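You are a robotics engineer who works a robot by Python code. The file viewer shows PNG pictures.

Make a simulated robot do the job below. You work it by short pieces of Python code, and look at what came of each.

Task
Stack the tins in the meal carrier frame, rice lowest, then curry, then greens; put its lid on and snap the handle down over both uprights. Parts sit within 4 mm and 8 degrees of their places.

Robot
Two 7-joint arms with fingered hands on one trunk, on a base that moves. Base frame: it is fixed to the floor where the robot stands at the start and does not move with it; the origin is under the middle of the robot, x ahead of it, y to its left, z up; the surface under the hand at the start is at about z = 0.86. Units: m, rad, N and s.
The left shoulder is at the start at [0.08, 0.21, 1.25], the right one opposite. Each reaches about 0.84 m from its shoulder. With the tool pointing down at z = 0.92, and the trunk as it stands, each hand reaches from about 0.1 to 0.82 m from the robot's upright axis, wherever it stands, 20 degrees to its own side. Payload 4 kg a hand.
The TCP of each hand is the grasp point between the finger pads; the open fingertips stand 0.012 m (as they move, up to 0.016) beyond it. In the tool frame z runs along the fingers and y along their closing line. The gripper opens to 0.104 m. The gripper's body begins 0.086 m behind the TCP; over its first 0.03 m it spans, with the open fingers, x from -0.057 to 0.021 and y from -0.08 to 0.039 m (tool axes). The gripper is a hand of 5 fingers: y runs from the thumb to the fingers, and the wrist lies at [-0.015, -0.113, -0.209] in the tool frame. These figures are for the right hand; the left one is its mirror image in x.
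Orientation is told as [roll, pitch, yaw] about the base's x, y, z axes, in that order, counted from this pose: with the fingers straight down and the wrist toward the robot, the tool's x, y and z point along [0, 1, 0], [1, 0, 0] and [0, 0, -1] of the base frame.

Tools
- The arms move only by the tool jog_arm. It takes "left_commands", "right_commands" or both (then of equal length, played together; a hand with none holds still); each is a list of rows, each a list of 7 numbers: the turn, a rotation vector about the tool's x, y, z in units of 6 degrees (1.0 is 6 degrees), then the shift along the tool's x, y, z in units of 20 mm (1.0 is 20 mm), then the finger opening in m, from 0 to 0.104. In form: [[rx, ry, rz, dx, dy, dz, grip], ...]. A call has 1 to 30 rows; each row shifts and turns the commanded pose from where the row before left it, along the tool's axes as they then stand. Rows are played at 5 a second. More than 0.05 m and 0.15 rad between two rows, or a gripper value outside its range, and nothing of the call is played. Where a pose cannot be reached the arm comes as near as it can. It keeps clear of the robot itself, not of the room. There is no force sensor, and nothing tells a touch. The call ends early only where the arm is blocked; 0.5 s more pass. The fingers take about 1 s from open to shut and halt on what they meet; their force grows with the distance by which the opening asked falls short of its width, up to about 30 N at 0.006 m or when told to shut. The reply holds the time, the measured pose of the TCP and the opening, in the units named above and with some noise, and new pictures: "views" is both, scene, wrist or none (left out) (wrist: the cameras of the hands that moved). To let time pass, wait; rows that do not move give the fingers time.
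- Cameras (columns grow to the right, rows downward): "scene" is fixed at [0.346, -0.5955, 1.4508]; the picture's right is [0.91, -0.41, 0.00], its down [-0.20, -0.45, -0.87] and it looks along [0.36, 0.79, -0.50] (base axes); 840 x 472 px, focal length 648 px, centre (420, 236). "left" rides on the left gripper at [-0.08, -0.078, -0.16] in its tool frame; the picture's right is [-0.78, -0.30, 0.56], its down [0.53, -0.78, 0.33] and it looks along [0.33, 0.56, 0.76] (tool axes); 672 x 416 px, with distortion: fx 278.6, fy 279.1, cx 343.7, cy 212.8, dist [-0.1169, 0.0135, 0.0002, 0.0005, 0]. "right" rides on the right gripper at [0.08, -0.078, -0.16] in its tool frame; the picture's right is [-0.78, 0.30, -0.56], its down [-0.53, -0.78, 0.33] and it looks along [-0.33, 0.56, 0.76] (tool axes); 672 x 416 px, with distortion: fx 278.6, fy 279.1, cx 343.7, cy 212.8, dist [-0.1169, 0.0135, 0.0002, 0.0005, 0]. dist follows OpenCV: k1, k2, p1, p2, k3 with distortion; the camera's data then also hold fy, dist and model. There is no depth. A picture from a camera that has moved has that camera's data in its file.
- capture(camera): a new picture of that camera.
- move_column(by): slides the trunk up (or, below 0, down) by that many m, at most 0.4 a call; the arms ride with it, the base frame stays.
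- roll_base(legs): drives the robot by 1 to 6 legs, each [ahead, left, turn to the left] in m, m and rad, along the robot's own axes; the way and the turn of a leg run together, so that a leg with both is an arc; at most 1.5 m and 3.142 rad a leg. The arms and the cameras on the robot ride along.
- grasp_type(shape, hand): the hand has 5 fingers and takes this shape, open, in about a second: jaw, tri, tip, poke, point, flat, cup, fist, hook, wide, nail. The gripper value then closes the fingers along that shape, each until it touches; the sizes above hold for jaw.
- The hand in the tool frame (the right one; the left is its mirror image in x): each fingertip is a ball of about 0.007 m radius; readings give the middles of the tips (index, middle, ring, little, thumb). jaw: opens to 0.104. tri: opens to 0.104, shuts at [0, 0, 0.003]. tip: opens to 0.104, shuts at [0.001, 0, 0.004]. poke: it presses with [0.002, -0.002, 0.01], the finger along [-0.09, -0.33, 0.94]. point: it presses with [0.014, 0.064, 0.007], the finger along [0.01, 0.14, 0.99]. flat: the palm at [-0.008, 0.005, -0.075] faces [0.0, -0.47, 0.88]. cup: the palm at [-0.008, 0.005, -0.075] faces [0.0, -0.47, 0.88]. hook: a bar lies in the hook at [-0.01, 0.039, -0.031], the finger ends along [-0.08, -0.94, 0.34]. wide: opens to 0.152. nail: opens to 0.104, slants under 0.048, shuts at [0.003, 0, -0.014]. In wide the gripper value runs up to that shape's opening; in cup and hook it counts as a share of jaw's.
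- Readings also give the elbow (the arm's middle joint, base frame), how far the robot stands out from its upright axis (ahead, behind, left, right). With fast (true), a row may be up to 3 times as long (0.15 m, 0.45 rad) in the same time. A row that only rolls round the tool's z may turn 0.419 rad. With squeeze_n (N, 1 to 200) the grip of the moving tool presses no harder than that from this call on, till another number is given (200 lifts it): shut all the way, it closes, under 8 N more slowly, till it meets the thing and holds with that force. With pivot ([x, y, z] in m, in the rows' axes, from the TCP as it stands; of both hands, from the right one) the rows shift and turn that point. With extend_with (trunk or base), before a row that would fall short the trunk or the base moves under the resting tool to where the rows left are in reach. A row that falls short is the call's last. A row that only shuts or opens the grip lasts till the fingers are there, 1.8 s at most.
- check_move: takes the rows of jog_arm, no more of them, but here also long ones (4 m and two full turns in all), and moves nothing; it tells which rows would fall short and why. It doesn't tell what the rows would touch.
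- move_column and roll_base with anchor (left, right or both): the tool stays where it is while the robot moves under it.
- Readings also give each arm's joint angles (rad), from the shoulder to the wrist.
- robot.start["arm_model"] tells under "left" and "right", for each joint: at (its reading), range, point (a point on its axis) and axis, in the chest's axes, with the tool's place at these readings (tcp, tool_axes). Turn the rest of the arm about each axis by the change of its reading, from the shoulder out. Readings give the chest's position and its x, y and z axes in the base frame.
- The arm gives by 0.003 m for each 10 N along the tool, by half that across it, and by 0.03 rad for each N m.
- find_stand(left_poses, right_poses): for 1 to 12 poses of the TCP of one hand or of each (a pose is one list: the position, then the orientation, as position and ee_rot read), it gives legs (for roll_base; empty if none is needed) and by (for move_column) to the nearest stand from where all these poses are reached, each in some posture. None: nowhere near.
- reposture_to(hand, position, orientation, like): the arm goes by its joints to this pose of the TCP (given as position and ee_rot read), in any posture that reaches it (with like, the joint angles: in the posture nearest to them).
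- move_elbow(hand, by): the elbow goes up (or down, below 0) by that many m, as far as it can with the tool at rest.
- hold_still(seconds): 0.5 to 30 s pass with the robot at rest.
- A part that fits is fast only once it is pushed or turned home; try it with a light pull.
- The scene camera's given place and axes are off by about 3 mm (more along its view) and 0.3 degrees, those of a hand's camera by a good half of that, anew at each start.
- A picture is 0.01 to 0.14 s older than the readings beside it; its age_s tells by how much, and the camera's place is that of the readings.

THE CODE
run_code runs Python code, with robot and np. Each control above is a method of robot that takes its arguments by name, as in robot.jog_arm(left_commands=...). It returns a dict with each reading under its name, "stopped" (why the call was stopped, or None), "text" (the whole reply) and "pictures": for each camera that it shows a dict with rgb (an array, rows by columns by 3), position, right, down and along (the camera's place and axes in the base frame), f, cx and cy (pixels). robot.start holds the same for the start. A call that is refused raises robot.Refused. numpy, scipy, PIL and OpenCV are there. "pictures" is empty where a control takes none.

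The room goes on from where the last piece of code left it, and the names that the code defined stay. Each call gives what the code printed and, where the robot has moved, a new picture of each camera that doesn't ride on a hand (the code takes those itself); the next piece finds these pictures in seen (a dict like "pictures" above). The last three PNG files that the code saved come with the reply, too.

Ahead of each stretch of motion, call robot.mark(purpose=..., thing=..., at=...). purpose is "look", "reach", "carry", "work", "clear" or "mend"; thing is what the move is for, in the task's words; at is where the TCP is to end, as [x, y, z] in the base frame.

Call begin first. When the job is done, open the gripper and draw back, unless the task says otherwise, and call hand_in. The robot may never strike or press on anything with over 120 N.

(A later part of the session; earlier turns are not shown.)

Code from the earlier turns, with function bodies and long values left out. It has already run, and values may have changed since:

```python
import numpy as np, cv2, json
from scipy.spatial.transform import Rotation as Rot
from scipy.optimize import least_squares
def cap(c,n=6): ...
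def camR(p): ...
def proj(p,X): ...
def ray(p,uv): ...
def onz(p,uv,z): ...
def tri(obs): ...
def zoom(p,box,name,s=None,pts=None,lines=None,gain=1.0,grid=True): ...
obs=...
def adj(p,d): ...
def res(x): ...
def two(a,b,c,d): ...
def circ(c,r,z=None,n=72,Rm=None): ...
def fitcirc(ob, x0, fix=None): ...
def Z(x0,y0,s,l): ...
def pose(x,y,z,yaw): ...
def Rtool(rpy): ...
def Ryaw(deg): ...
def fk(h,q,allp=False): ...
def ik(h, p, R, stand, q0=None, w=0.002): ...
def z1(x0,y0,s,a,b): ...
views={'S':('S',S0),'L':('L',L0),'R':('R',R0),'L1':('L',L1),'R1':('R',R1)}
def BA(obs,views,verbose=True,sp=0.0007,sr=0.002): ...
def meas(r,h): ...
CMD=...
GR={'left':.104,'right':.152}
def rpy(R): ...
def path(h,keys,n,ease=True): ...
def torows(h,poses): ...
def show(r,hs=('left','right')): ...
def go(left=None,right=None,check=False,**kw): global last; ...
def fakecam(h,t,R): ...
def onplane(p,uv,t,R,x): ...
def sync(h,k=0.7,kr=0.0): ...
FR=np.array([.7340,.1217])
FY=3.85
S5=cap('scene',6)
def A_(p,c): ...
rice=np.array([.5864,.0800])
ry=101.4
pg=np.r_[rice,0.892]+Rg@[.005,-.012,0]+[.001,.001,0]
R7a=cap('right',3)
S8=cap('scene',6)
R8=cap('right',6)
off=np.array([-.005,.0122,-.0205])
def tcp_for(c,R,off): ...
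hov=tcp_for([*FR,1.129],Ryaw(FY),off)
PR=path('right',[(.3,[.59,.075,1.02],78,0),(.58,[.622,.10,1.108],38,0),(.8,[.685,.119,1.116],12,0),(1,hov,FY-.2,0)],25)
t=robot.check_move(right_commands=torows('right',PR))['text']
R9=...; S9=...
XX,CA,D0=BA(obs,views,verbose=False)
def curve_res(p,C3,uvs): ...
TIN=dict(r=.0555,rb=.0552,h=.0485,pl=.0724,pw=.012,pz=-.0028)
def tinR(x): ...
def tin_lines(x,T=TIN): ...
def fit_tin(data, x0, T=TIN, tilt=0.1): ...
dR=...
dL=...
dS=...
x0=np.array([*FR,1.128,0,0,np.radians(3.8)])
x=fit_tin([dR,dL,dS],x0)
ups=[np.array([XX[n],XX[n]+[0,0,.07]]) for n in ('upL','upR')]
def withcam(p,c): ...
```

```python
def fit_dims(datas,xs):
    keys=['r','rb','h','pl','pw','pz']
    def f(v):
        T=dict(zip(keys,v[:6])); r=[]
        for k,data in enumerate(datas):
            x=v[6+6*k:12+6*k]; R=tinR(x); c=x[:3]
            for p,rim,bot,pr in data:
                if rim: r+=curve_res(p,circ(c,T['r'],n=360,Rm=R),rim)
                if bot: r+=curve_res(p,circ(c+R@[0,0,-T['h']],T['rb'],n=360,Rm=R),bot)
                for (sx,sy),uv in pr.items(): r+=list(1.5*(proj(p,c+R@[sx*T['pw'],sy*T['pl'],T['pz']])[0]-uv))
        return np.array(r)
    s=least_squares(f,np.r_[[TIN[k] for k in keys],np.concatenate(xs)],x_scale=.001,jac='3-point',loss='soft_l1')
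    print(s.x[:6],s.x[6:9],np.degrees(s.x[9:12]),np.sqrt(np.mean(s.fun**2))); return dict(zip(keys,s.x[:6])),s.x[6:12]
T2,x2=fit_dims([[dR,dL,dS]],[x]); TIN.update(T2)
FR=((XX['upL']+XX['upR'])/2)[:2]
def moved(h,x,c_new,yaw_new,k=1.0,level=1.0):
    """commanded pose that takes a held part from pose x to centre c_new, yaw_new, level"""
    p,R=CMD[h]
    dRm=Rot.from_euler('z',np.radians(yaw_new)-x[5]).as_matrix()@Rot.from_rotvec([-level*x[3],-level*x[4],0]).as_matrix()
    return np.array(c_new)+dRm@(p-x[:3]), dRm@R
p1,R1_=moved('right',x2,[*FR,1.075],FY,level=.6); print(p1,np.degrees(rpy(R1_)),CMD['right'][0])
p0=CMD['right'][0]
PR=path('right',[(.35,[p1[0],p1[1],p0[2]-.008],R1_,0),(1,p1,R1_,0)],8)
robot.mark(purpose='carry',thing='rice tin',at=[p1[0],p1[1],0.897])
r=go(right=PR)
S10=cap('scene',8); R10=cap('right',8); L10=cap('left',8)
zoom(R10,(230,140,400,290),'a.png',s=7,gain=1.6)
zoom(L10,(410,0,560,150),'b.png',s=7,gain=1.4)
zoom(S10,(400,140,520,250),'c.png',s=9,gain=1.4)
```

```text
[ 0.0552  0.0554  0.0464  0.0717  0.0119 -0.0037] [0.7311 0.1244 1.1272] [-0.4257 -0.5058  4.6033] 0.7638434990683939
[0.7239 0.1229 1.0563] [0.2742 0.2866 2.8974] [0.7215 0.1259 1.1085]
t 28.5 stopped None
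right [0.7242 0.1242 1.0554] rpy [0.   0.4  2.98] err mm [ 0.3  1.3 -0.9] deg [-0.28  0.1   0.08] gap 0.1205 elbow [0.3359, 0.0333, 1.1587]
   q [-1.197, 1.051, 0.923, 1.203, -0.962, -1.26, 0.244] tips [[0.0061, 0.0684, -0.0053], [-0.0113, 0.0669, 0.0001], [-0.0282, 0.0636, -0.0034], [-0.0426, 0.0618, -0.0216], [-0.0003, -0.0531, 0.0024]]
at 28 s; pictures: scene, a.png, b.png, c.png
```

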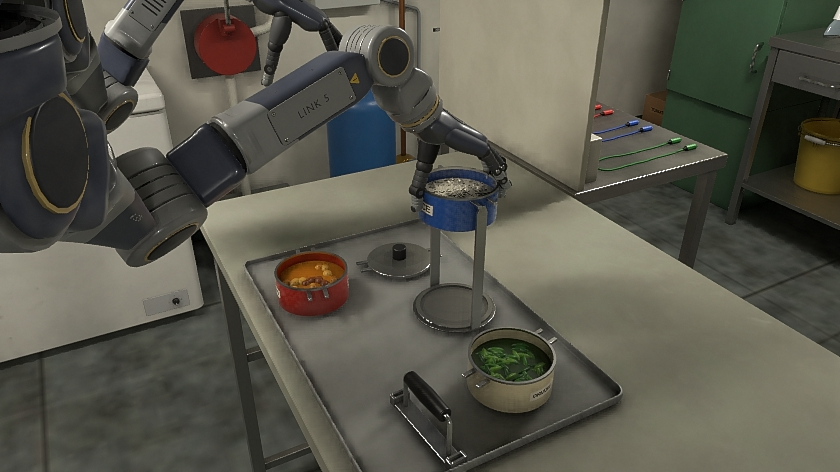

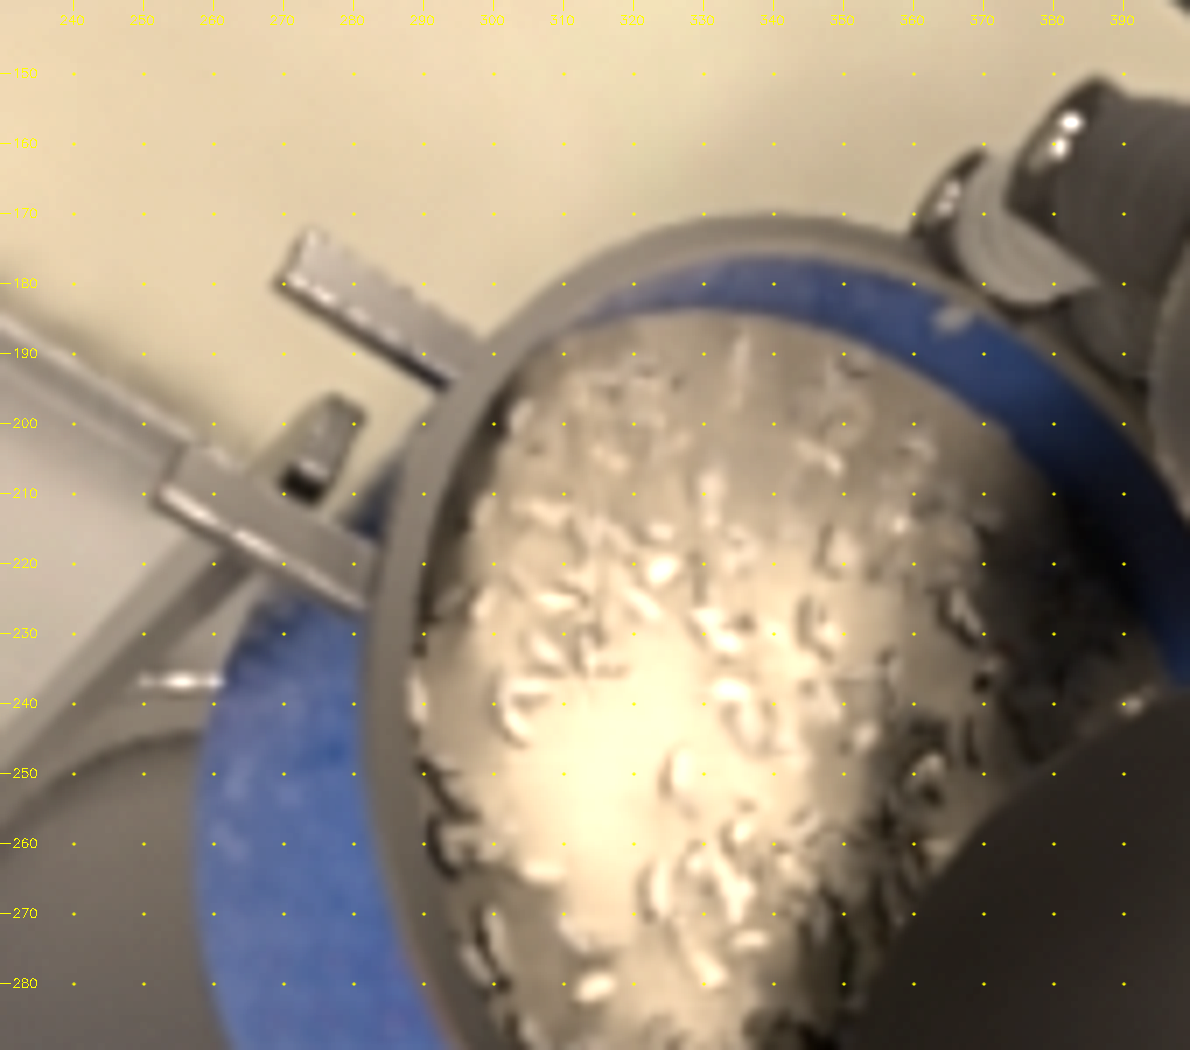

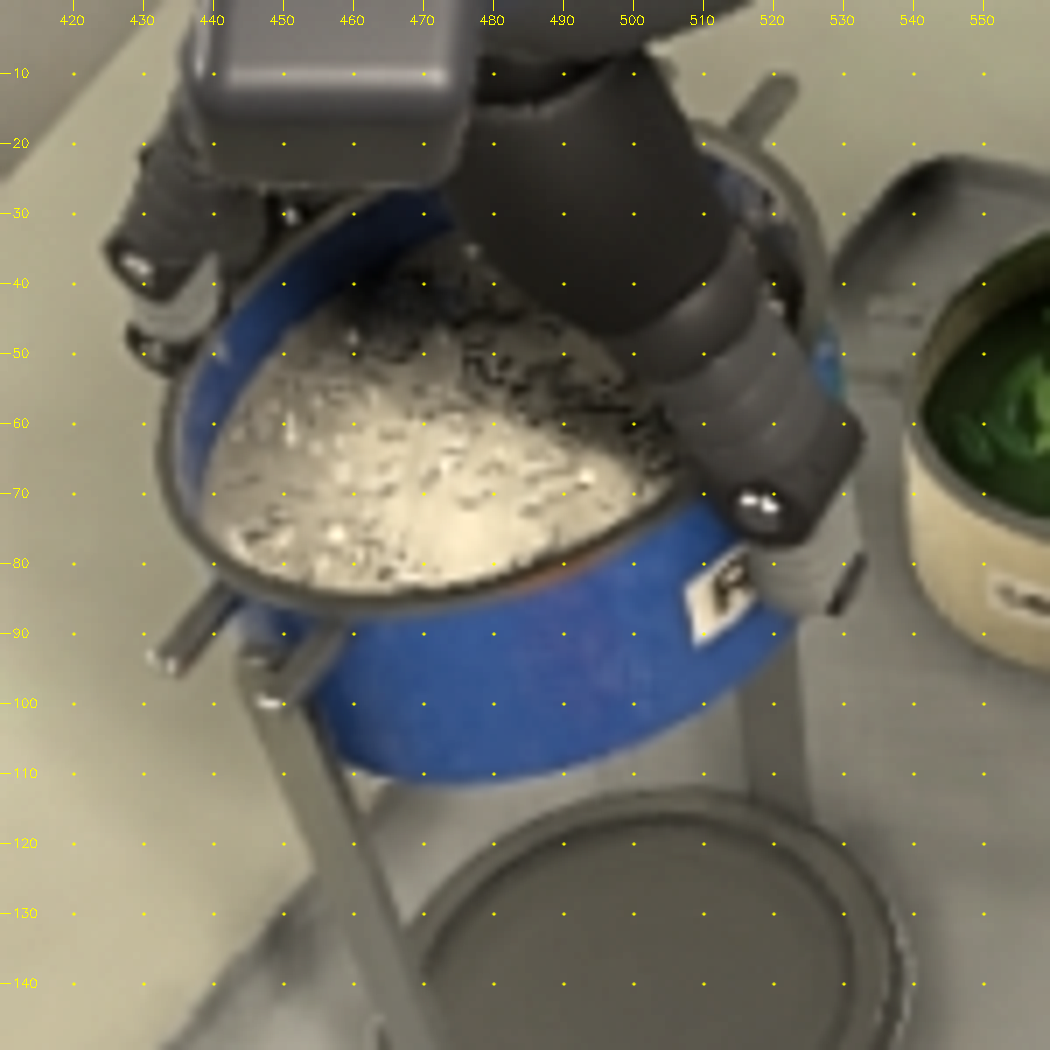

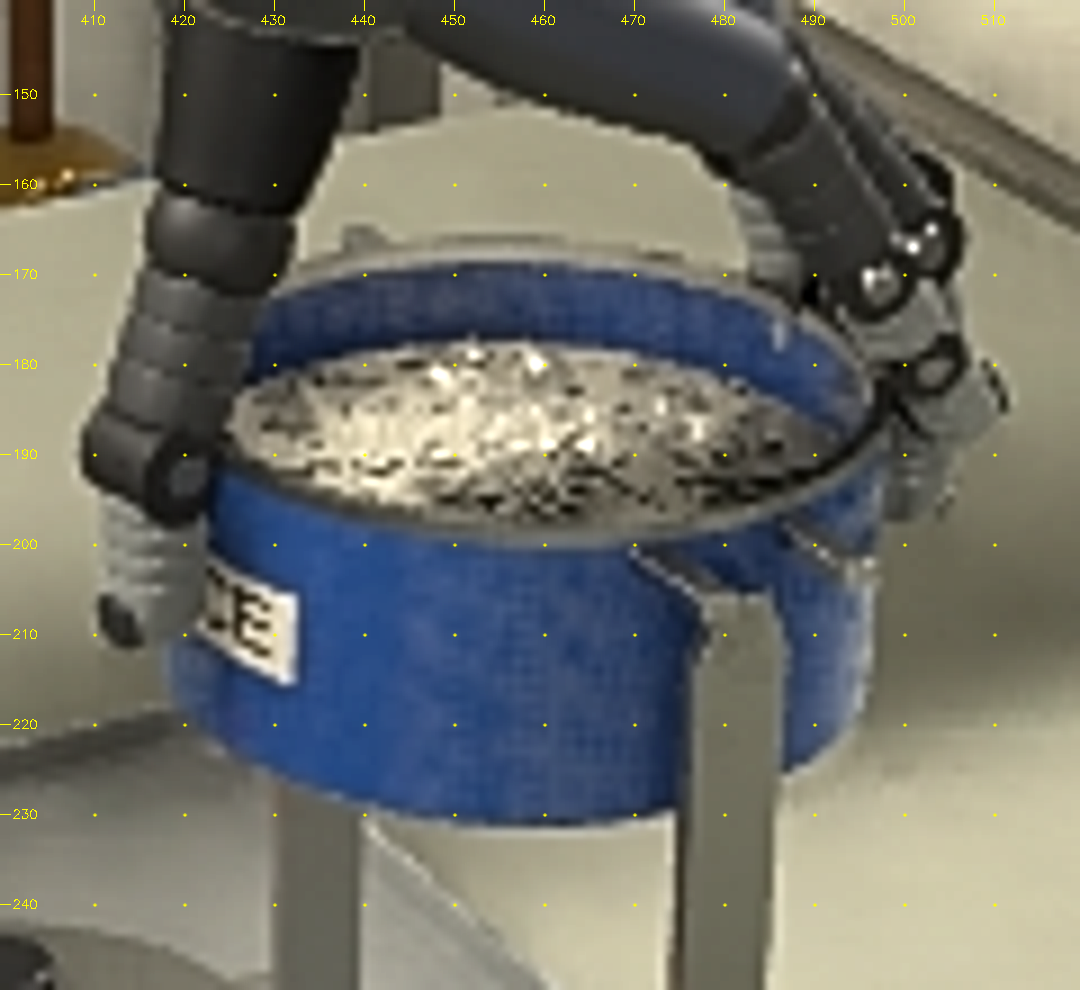

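```python
def relock(p,c,pts,sp=.0007,sr=.002,spx=.5):
    """camera pose from mount calibration, refined on known fixed points"""
    def f(d):
        q=adj(p,D0[c]+d); return np.r_[d/([sp]*3+[sr]*3),np.concatenate([(proj(q,XX[n])[0]-uv)/spx for n,uv in pts.items()])]
    s=least_squares(f,np.zeros(6),x_scale=.001); print('relock',s.x,np.round(s.fun[6:]*spx,1)); return adj(p,D0[c]+s.x)
cR=relock(R10,'R',{'upL':z1(230,140,7,328,437)})
dR=(cR,Z(230,140,7,[(360,680),(385,500),(490,335),(620,240),(770,211),(900,228),(400,900),(440,1030)]),Z(230,140,7,[(192,860),(205,740),(210,980)]),{(1,1):z1(230,140,7,294,258),(-1,1):z1(230,140,7,172,470)})
dL=(CA['L3'],Z(410,0,7,[(156,455),(185,345),(230,590),(370,617),(520,595),(640,540),(300,228),(790,170),(825,250)]),Z(410,0,7,[(470,787),(350,770),(600,760),(720,700)]),{(1,1):z1(410,0,7,165,664),(-1,1):z1(410,0,7,272,703),(-1,-1):z1(410,0,7,786,80)})
dS=(CA['S'],Z(400,140,9,[(520,235),(380,250),(700,260),(880,400),(550,548),(380,530),(760,515),(280,497)]),Z(400,140,9,[(530,826),(380,812),(250,765),(820,755)]),{(1,-1):z1(400,140,9,865,572)})
x0=np.array([*FR,1.074,0,0,np.radians(3.8)])
x=fit_tin([dR,dL,dS],x0); xr=fit_tin([dR],x0); xs=fit_tin([dS,dL],x0)
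def rel(x):
    R=tinR(x)
    for n in ('upL','upR'): print(n,'in part frame, mm',(R.T@(XX[n]-x[:3])*1e3).round(1),end='   ')
    print()
rel(x);rel(xr);rel(xs)
```

```text
relock [ 0.      0.0006  0.     -0.0009  0.     -0.0002] [0.  0.2]
centre [0.7339 0.1208 1.0753] tilt/yaw deg [-0.5  -0.63  4.7 ] rms 0.63 max 1.7
centre [0.7349 0.1208 1.0742] tilt/yaw deg [-0.91 -0.71  4.81] rms 0.57 max 1.2
centre [0.7333 0.121  1.0755] tilt/yaw deg [-0.14 -0.27  4.96] rms 0.51 max 1.8
upL in part frame, mm [ 0.5 61.  -8.1]   upR in part frame, mm [ -1.2 -59.9  -8.9]   
upL in part frame, mm [-0.4 61.2 -6.6]   upR in part frame, mm [ -2.3 -59.7  -8.3]   
upL in part frame, mm [ 1.4 60.7 -8.7]   upR in part frame, mm [ -0.9 -60.3  -8.7]
at 28 s; pictures: none, as the robot has not moved
```

```python
p1,R1_=moved('right',x,[*FR,0.916],FY,level=.6); print(p1,np.degrees(rpy(R1_)))
p0=CMD['right'][0]
zs=[.003,.008,.015,.024,.037,.054,.073,.092,.110,.126,.139,.148,.154,.157,p0[2]-p1[2]]
PR=[(np.array([p1[0],p1[1],p0[2]-z]),R1_,0.) for z in zs]
robot.mark(purpose='carry',thing='rice tin',at=p1.tolist())
r=go(right=PR)
S11=cap('scene',8); R11=cap('right',8); L11=cap('left',8)
zoom(R11,(150,100,480,416),'a.png',s=4,gain=1.6)
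zoom(L11,(410,50,590,200),'b.png',s=7,gain=1.4)
zoom(S11,(380,170,530,345),'c.png',s=7,gain=1.4)
```

```text
[0.7235 0.1236 0.8972] [0.5929 0.6494 2.0476]
t 31.9 stopped None
right [0.7241 0.1237 0.8983] rpy [0.4  0.   2.23] err mm [0.6 0.1 1.1] deg [-0.17 -0.66  0.19] gap 0.12 elbow [0.3302, -0.0058, 1.1108]
   q [-1.162, 0.834, 0.981, 0.955, -0.935, -0.922, 0.475] tips [[0.0058, 0.0691, -0.0054], [-0.0113, 0.0669, 0.0001], [-0.0278, 0.0643, -0.0021], [-0.0426, 0.0618, -0.0216], [0.0004, -0.0521, 0.0028]]
at 32 s; pictures: scene, a.png, b.png, c.png
```

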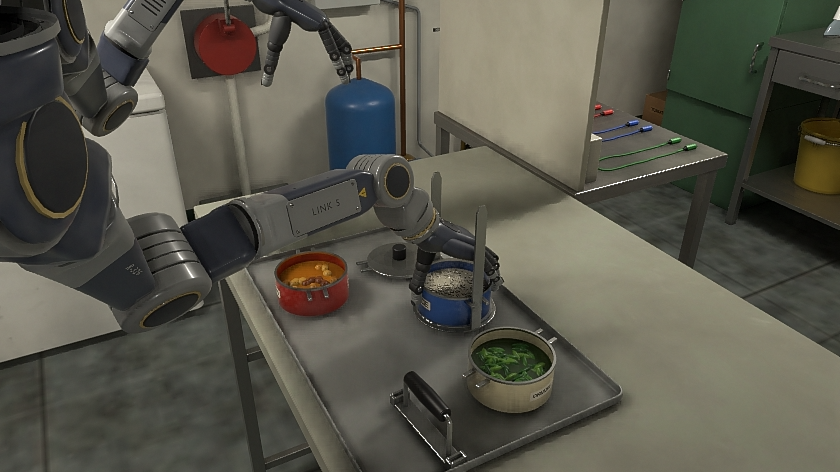

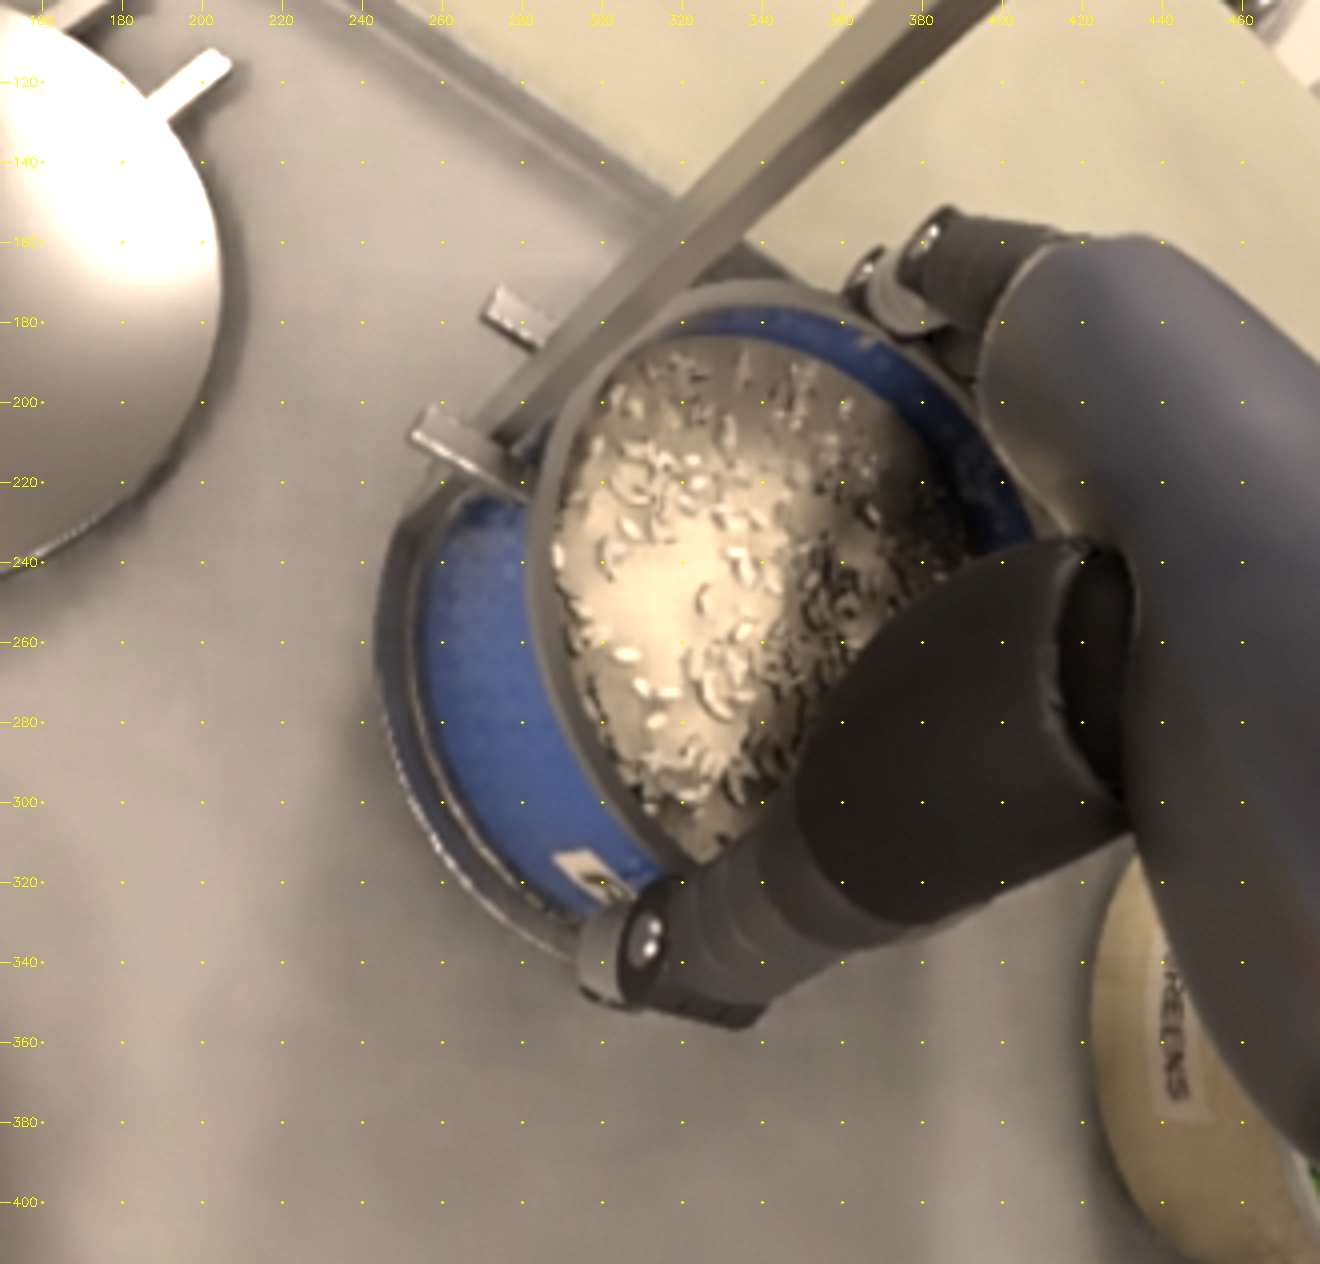

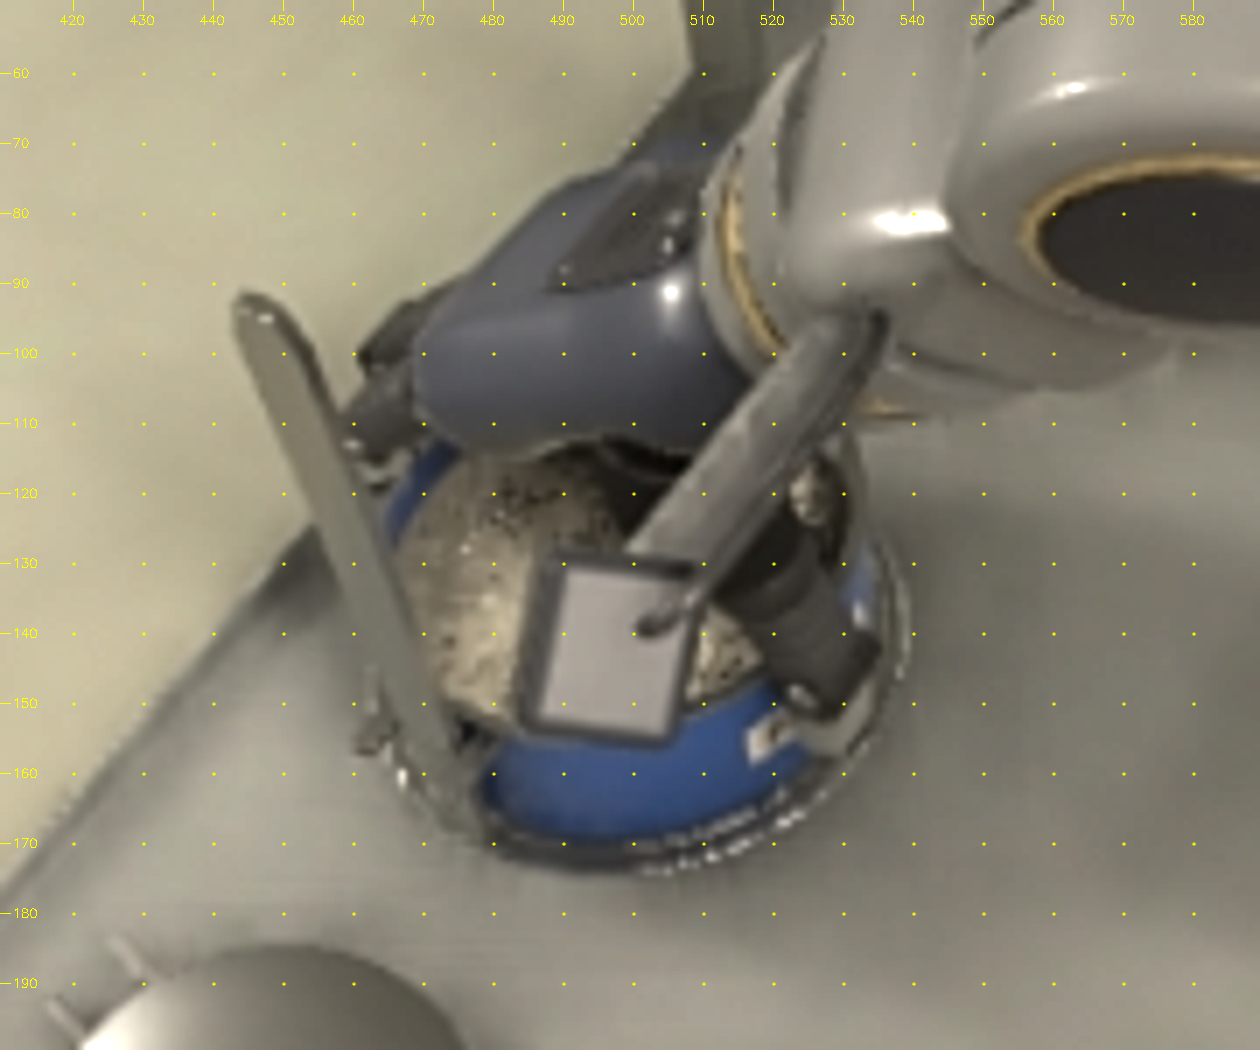

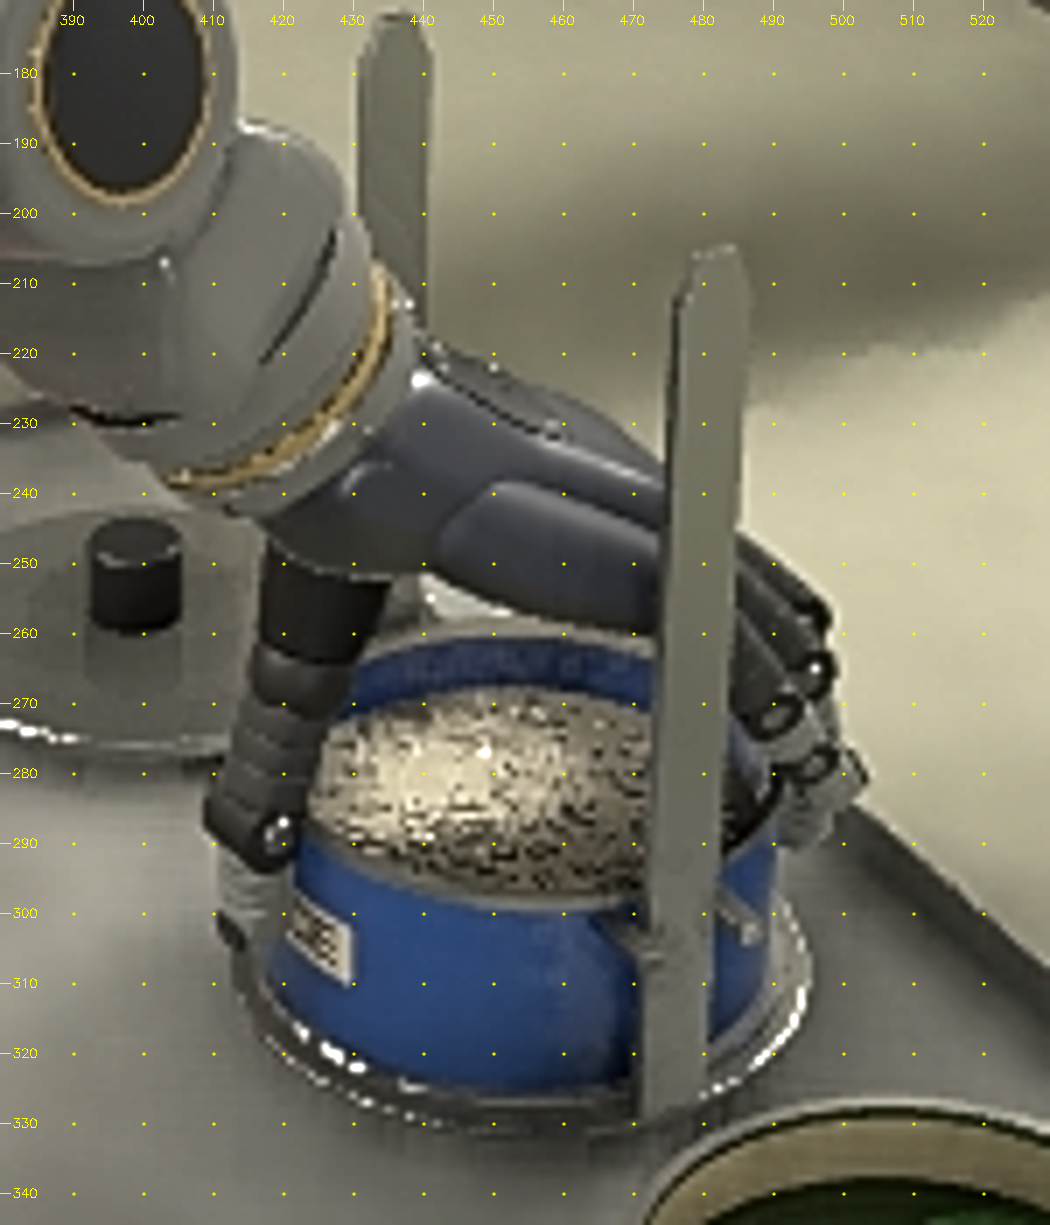

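```python
dS=(CA['S'],Z(380,170,7,[(520,615),(420,632),(640,630),(530,912),(400,893),(310,847),(620,905),(770,815)]),Z(380,170,7,[(520,1099),(400,1075),(620,1090),(300,1018),(740,1020)]),{(1,-1):z1(380,170,7,750,935),(-1,-1):z1(380,170,7,652,952)})
dR=(A_(R11,'R'),Z(150,100,4,[(525,560),(545,445),(760,280),(850,296),(560,715),(620,820),(535,640)]),Z(150,100,4,[(426,640),(436,555),(445,750),(490,835),(550,893)]),{(1,1):z1(150,100,4,490,301),(-1,1):z1(150,100,4,419,422)})
dL=(CA['L3'],Z(410,50,7,[(640,735),(720,705)])[:0],Z(410,50,7,[(600,842),(520,828),(700,828),(790,780)]),{})
x0=np.array([*FR,.916,0,0,np.radians(3.8)])
x=fit_tin([dR,dL,dS],x0); xr=fit_tin([dR],x0); xs=fit_tin([dS,dL],x0)
print('base ring',fitcirc([(CA['S'],Z(345,190,7,[(527,800),(745,668),(1003,815),(790,968),(600,705),(900,695)])),
 (CA['L1'],Z(400,120,6,[(505,640),(715,457),(918,635),(720,822),(570,515),(850,508)])),
 (CA['R1'],Z(20,135,8,[(470,770),(765,526),(730,1015),(560,608),(930,585),(560,955)])),
 (CA['R9'],Z(150,100,4,[(400,613),(262,765),(400,912),(300,665),(300,865)]))],[.734,.121,.87,.05]))
print('rice on tray',fit_tin([(A_(S5,'S'),Z(290,240,7,[(287,585),(570,403),(860,570),(570,760),(380,717),(780,700),(400,450)]),Z(290,240,7,[(570,943),(420,912),(720,910),(330,840),(830,810)]),{}),(A_(R7a,'R'),Z(200,100,3,[(250,410),(420,205),(500,222),(300,265),(272,540),(330,632)]),Z(200,100,3,[(174,470),(190,385),(200,580),(260,660)]),{(1,1):z1(200,100,3,223,213),(-1,1):z1(200,100,3,167,303)})],np.array([.586,.08,.912,0,0,np.radians(101.4)])))
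```

```text
centre [0.7328 0.1204 0.92  ] tilt/yaw deg [ 0.57 -0.58  3.3 ] rms 0.72 max 3.1
centre [0.7326 0.1206 0.9212] tilt/yaw deg [-0.09 -0.04  3.37] rms 0.38 max 0.8
centre [0.7331 0.1218 0.9189] tilt/yaw deg [ 0.51 -1.29  3.4 ] rms 0.77 max 3.2
base ring (array([0.734 , 0.1205, 0.8703, 0.0515]), np.float64(0.7135681895462818))
centre [0.5859 0.0777 0.9152] tilt/yaw deg [  1.18  -0.57 101.  ] rms 0.71 max 2.4
rice on tray [ 0.5859  0.0777  0.9152  0.0206 -0.0099  1.7627]
at 32 s; pictures: none, as the robot has not moved
```

```python
p0,R0c=CMD['right']
robot.mark(purpose='clear',thing='rice tin',at=(p0+[0,0,-.001]).tolist())
r=go(right=[(p0+[0,0,-.001],R0c,0.),(p0+[0,0,-.001],R0c,.142)])
curry=((XX['cE']+XX['cF']+XX['cG']+XX['cH'])/4)[:2]; v=XX['cG']+XX['cH']-XX['cE']-XX['cF']; cy=np.degrees(np.arctan2(v[1],v[0]))-90
greens=((XX['gI']+XX['gJ']+XX['gK']+XX['gM'])/4)[:2]; v=XX['gK']+XX['gM']-XX['gI']-XX['gJ']; gy=np.degrees(np.arctan2(v[1],v[0]))+90
print(curry,cy,greens,gy)
pc=np.r_[curry,.955]+Ryaw(cy)@[-.005,-.008,0]
pgr=np.r_[greens,.96]+Ryaw(gy)@[.005,-.008,0]
robot.mark(purpose='reach',thing='curry tin',at=pc.tolist())
r=robot.grasp_type(shape='wide',hand='left'); GR['left']=.152; last=r
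p0,R0c=CMD['right']
PR=path('right',[(.1,p0+[0,.004,.03],3.5,.142),(.34,p0+[0,.005,.185],4,.142),(.44,[.72,.095,1.11],14,.145),(.72,[.715,-.05,1.10],72,.152),(.87,pgr+[0,0,.055],99,.152),(1,pgr,gy,.152)],30)
lp=CMD['left'][0]
PL=path('left',[(.3,lp,-15,.152),(.75,pc+[.01,.035,.09],cy-1,.152),(1,pc,cy,.152)],30)
for i in range(0,30,2): print(PR[i][0],np.degrees(rpy(PR[i][1]))[2].round(),PL[i][0])
go(PL,PR,check=True)
```

```text
t 33.4 stopped None
right [0.7247 0.1241 0.896 ] rpy [0.4  0.63 2.12] err mm [ 1.2  0.5 -0.2] deg [-0.19 -0.03  0.07] gap 0.1435 elbow [0.3309, -0.0067, 1.1078]
   q [-1.155, 0.836, 0.983, 0.942, -0.935, -0.922, 0.476] tips [[0.0056, 0.0776, -0.0111], [-0.0114, 0.0783, -0.0084], [-0.0274, 0.0783, -0.0134], [-0.0439, 0.0735, -0.0343], [0.0004, -0.0789, -0.0097]]
[0.5466 0.2374] -8.141079987025364 [ 0.7228 -0.0585] 105.40291471258357
[0.7235 0.1245 0.8998] 2.0 [0.5993 0.3695 1.17  ]
[0.7235 0.1266 0.912 ] 3.0 [0.5993 0.3695 1.17  ]
[0.7235 0.1277 0.9331] 4.0 [0.5993 0.3695 1.17  ]
[0.7235 0.1282 0.9741] 4.0 [0.5993 0.3695 1.17  ]
[0.7235 0.1285 1.0299] 4.0 [0.5993 0.3695 1.17  ]
[0.7235 0.1286 1.0782] 4.0 [0.5986 0.3683 1.1688]
[0.7209 0.1057 1.1073] 11.0 [0.5921 0.3567 1.1566]
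[0.7185 0.0651 1.1096] 24.0 [0.5807 0.3357 1.1336]
[0.7165 0.012  1.1074] 42.0 [0.5674 0.3106 1.1042]
[ 0.7153 -0.0335  1.1035] 61.0 [0.5557 0.2868 1.0736]
[ 0.7154 -0.0546  1.0936] 77.0 [0.5482 0.2692 1.0462]
[ 0.7187 -0.0649  1.0476] 92.0 [0.5443 0.2575 1.0221]
[ 0.7201 -0.0676  1.0082] 100.0 [0.5413 0.248  0.9989]
[ 0.7201 -0.0676  0.9835] 104.0 [0.5393 0.2407 0.9782]
[ 0.7201 -0.0676  0.9661] 105.0 [0.5383 0.2355 0.9615]
Traceback (most recent call last):
  File "code30", line 17, in <module>
    go(PL,PR,check=True)
    ~~^^^^^^^^^^^^^^^^^^
  File "code14", line 32, in go
    if right: a['right_commands']=torows('right',right)
                                  ~~~~~~^^^^^^^^^^^^^^^
  File "code14", line 20, in torows
    assert np.linalg.norm(w)<.149 and np.linalg.norm(dd)<.0495,(np.linalg.norm(w),np.linalg.norm(dd))
           ^^^^^^^^^^^^^^^^^^^^^^^^^^^^^^^^^^^^^^^^^^^^^^^^^^^
AssertionError: (np.float64(0.15154380663043684), np.float64(0.026133967456669387))
at 34 s; pictures: scene
```

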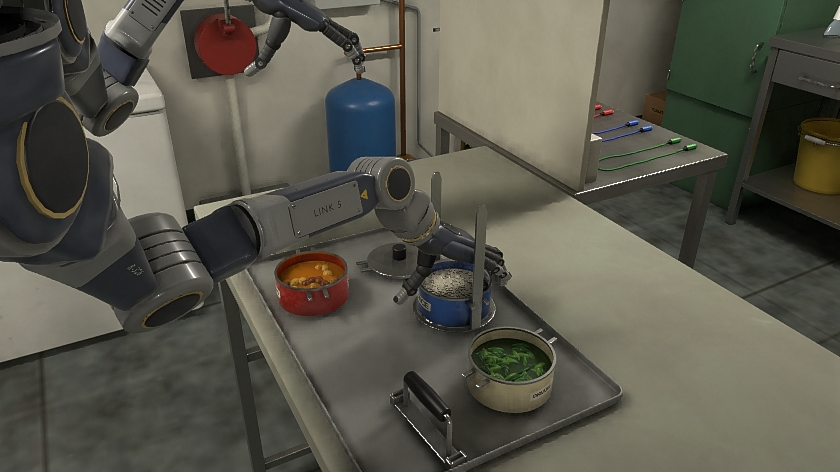

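```python
PR=path('right',[(.1,p0+[0,.004,.03],3.5,.142),(.30,p0+[0,.005,.185],4,.142),(.38,[.72,.10,1.11],14,.145),(.70,[.715,-.05,1.10],72,.152),(.87,pgr+[0,0,.045],99,.152),(1,pgr,gy,.152)],30,ease=False)
PL=path('left',[(.25,lp,-15,.152),(.72,pc+[.01,.035,.09],cy-1,.152),(1,pc,cy,.152)],30)
for i in range(0,30,2): print(PR[i][0],np.degrees(rpy(PR[i][1]))[2].round(),PL[i][0])
t=robot.check_move(left_commands=torows('left',PL),right_commands=torows('right',PR))['text']; print(t)
if t.startswith('every row'):
    robot.mark(purpose='reach',thing='curry tin',at=pc.tolist())
    r=go(PL,PR)
    S12=cap('scene',6); R12=cap('right',6); L12=cap('left',6)
    rims=[circ([*curry,.914],.0552),circ([*greens,.914],.0552),circ([*FR,.919],.0552)]
    zoom(A_(R12,'R'),(0,0,672,416),'a.png',s=2,gain=1.4,grid=False,lines=rims,pts=[XX[n] for n in XX if n[0]!='r'])
    zoom(A_(L12,'L'),(0,0,672,416),'b.png',s=2,gain=1.4,grid=False,lines=rims,pts=[XX[n] for n in XX if n[0]!='r'])
```

```text
[0.7235 0.1253 0.903 ] 3.0 [0.5993 0.3695 1.17  ]
[0.7235 0.1276 0.9262] 4.0 [0.5993 0.3695 1.17  ]
[0.7235 0.1282 0.9716] 4.0 [0.5993 0.3695 1.17  ]
[0.7235 0.1285 1.0332] 4.0 [0.5993 0.3695 1.17  ]
[0.7235 0.1286 1.0812] 4.0 [0.5993 0.3694 1.17  ]
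[0.7205 0.1058 1.1087] 12.0 [0.5957 0.3631 1.1633]
[0.7187 0.0754 1.1097] 22.0 [0.5867 0.3466 1.1455]
[0.7172 0.0385 1.1087] 34.0 [0.5744 0.3238 1.1198]
[0.7161 0.0008 1.1067] 47.0 [0.5618 0.2995 1.0903]
[ 0.7153 -0.0309  1.1038] 60.0 [0.5519 0.2785 1.0615]
[ 0.715 -0.05   1.1  ] 72.0 [0.5466 0.2646 1.0372]
[ 0.7167 -0.0599  1.0727] 84.0 [0.5432 0.2542 1.0148]
[ 0.7195 -0.0665  1.0255] 95.0 [0.5406 0.2459 0.9938]
[ 0.7201 -0.0676  0.9928] 101.0 [0.539  0.2396 0.9755]
[ 0.7201 -0.0676  0.9694] 105.0 [0.5382 0.2352 0.9607]
every row is in reach
left fingertips at the last pose, as now bent (base frame): [[0.617, 0.215, 0.969], [0.618, 0.232, 0.967], [0.622, 0.248, 0.971], [0.618, 0.266, 0.991], [0.454, 0.244, 0.971]]
right fingertips at the last pose, as now bent (base frame): [[0.693, 0.005, 0.969], [0.71, 0.011, 0.968], [0.725, 0.015, 0.972], [0.742, 0.015, 0.993], [0.741, -0.144, 0.97]]
t 41.8 stopped None
left [0.5368 0.2311 0.9568] rpy [-0.11  0.11 -8.14] err mm [-1.2 -2.5  1.8] deg [-0.1   0.13  0.01] gap 0.1513 elbow [0.2323, 0.0583, 1.0654]
   q [1.489, -0.496, -0.876, 2.218, 0.119, -1.459, -0.885] tips [[-0.0059, 0.0835, -0.0136], [0.0112, 0.0833, -0.0128], [0.0278, 0.083, -0.0167], [0.0465, 0.0785, -0.0386], [0.0001, -0.0844, -0.015]]
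right [ 0.7187 -0.0676  0.9588] rpy [  0.06  -0.11 105.02] err mm [-1.4 -0.  -1.2] deg [ 0.1   0.09 -0.38] gap 0.1518 elbow [0.4748, -0.0926, 1.1452]
   q [-0.443, 0.99, 0.937, 0.874, -0.147, -1.881, -1.96] tips [[0.0059, 0.0819, -0.0134], [-0.0113, 0.083, -0.0136], [-0.0262, 0.0834, -0.0168], [-0.045, 0.0775, -0.0372], [0.0005, -0.084, -0.0151]]
at 42 s; pictures: scene, a.png, b.png
```

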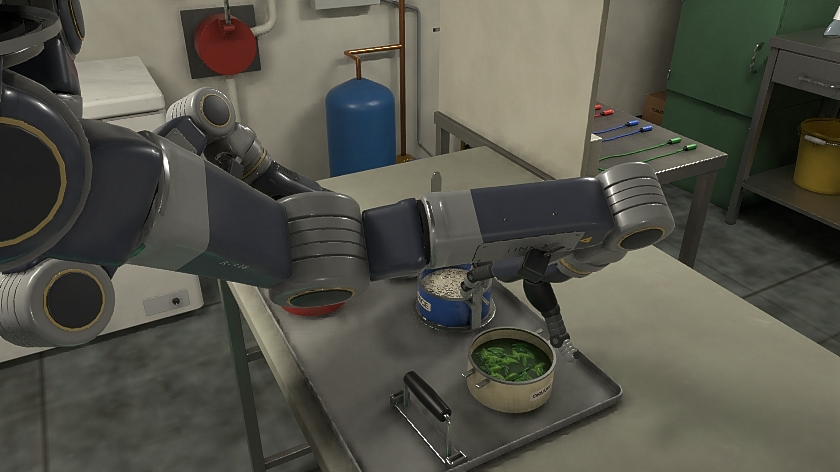

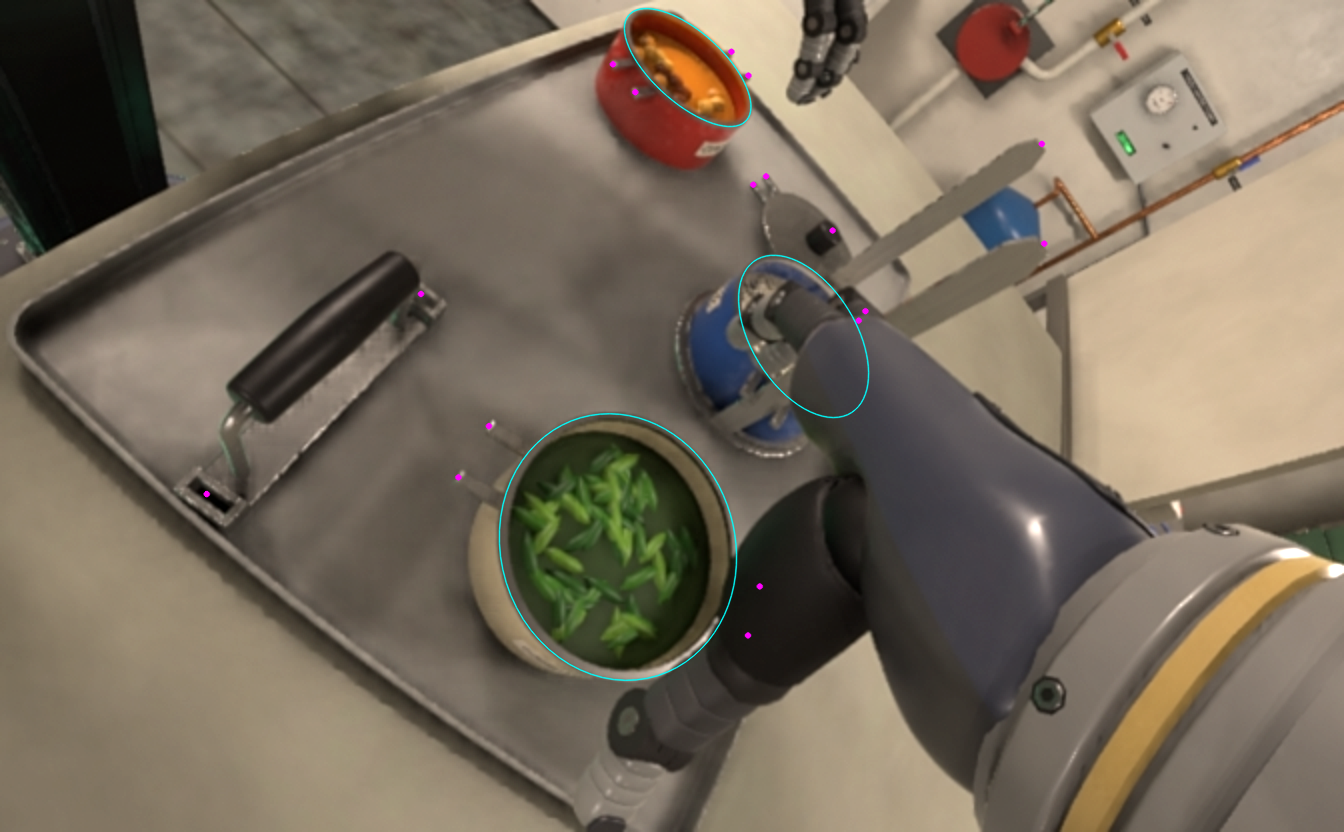

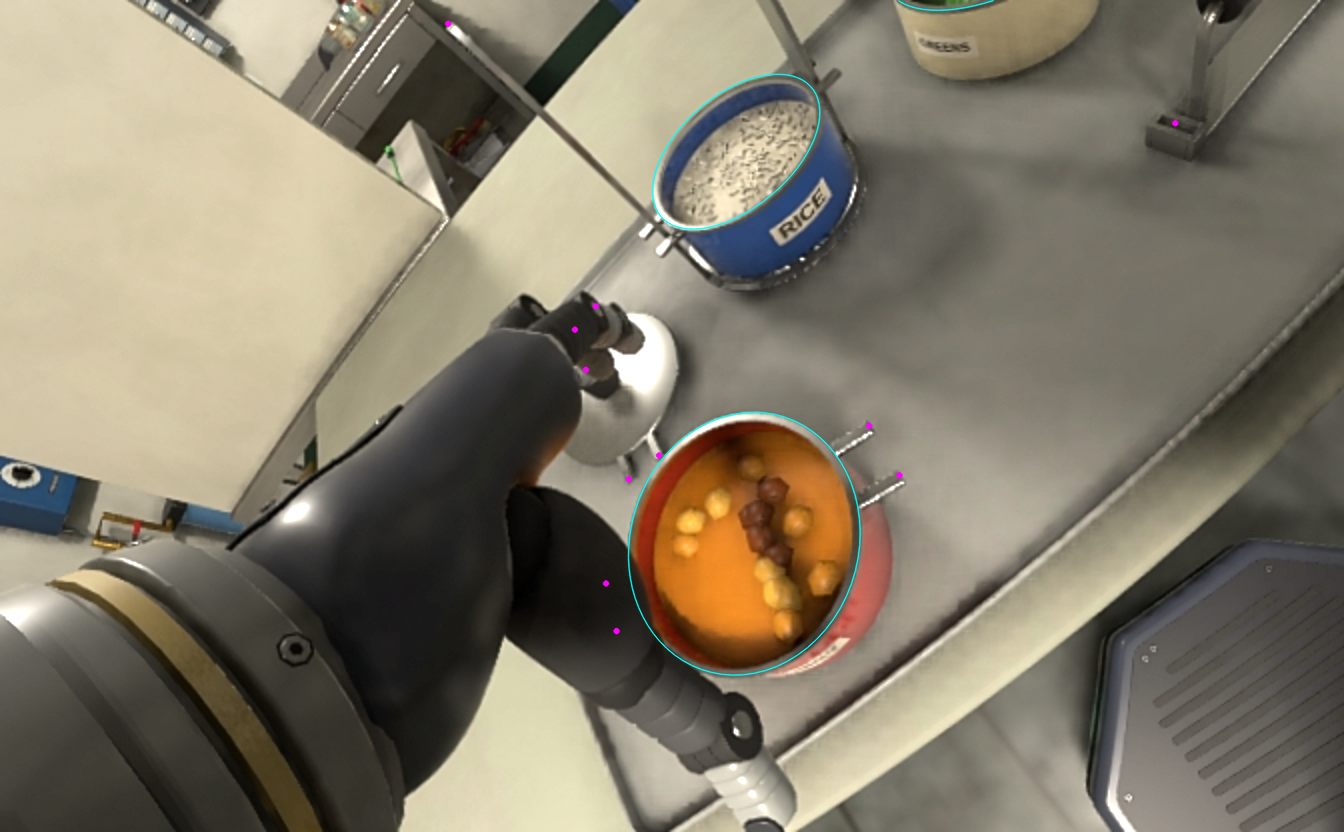

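```python
zoom(R12,(280,0,560,160),'a.png',s=5,gain=1.5)
zoom(R12,(70,110,290,280),'b.png',s=6,gain=1.6)
zoom(L12,(200,0,620,345),'c.png',s=4,gain=1.3)
```

```text
at 42 s; pictures: a.png, b.png, c.png
```

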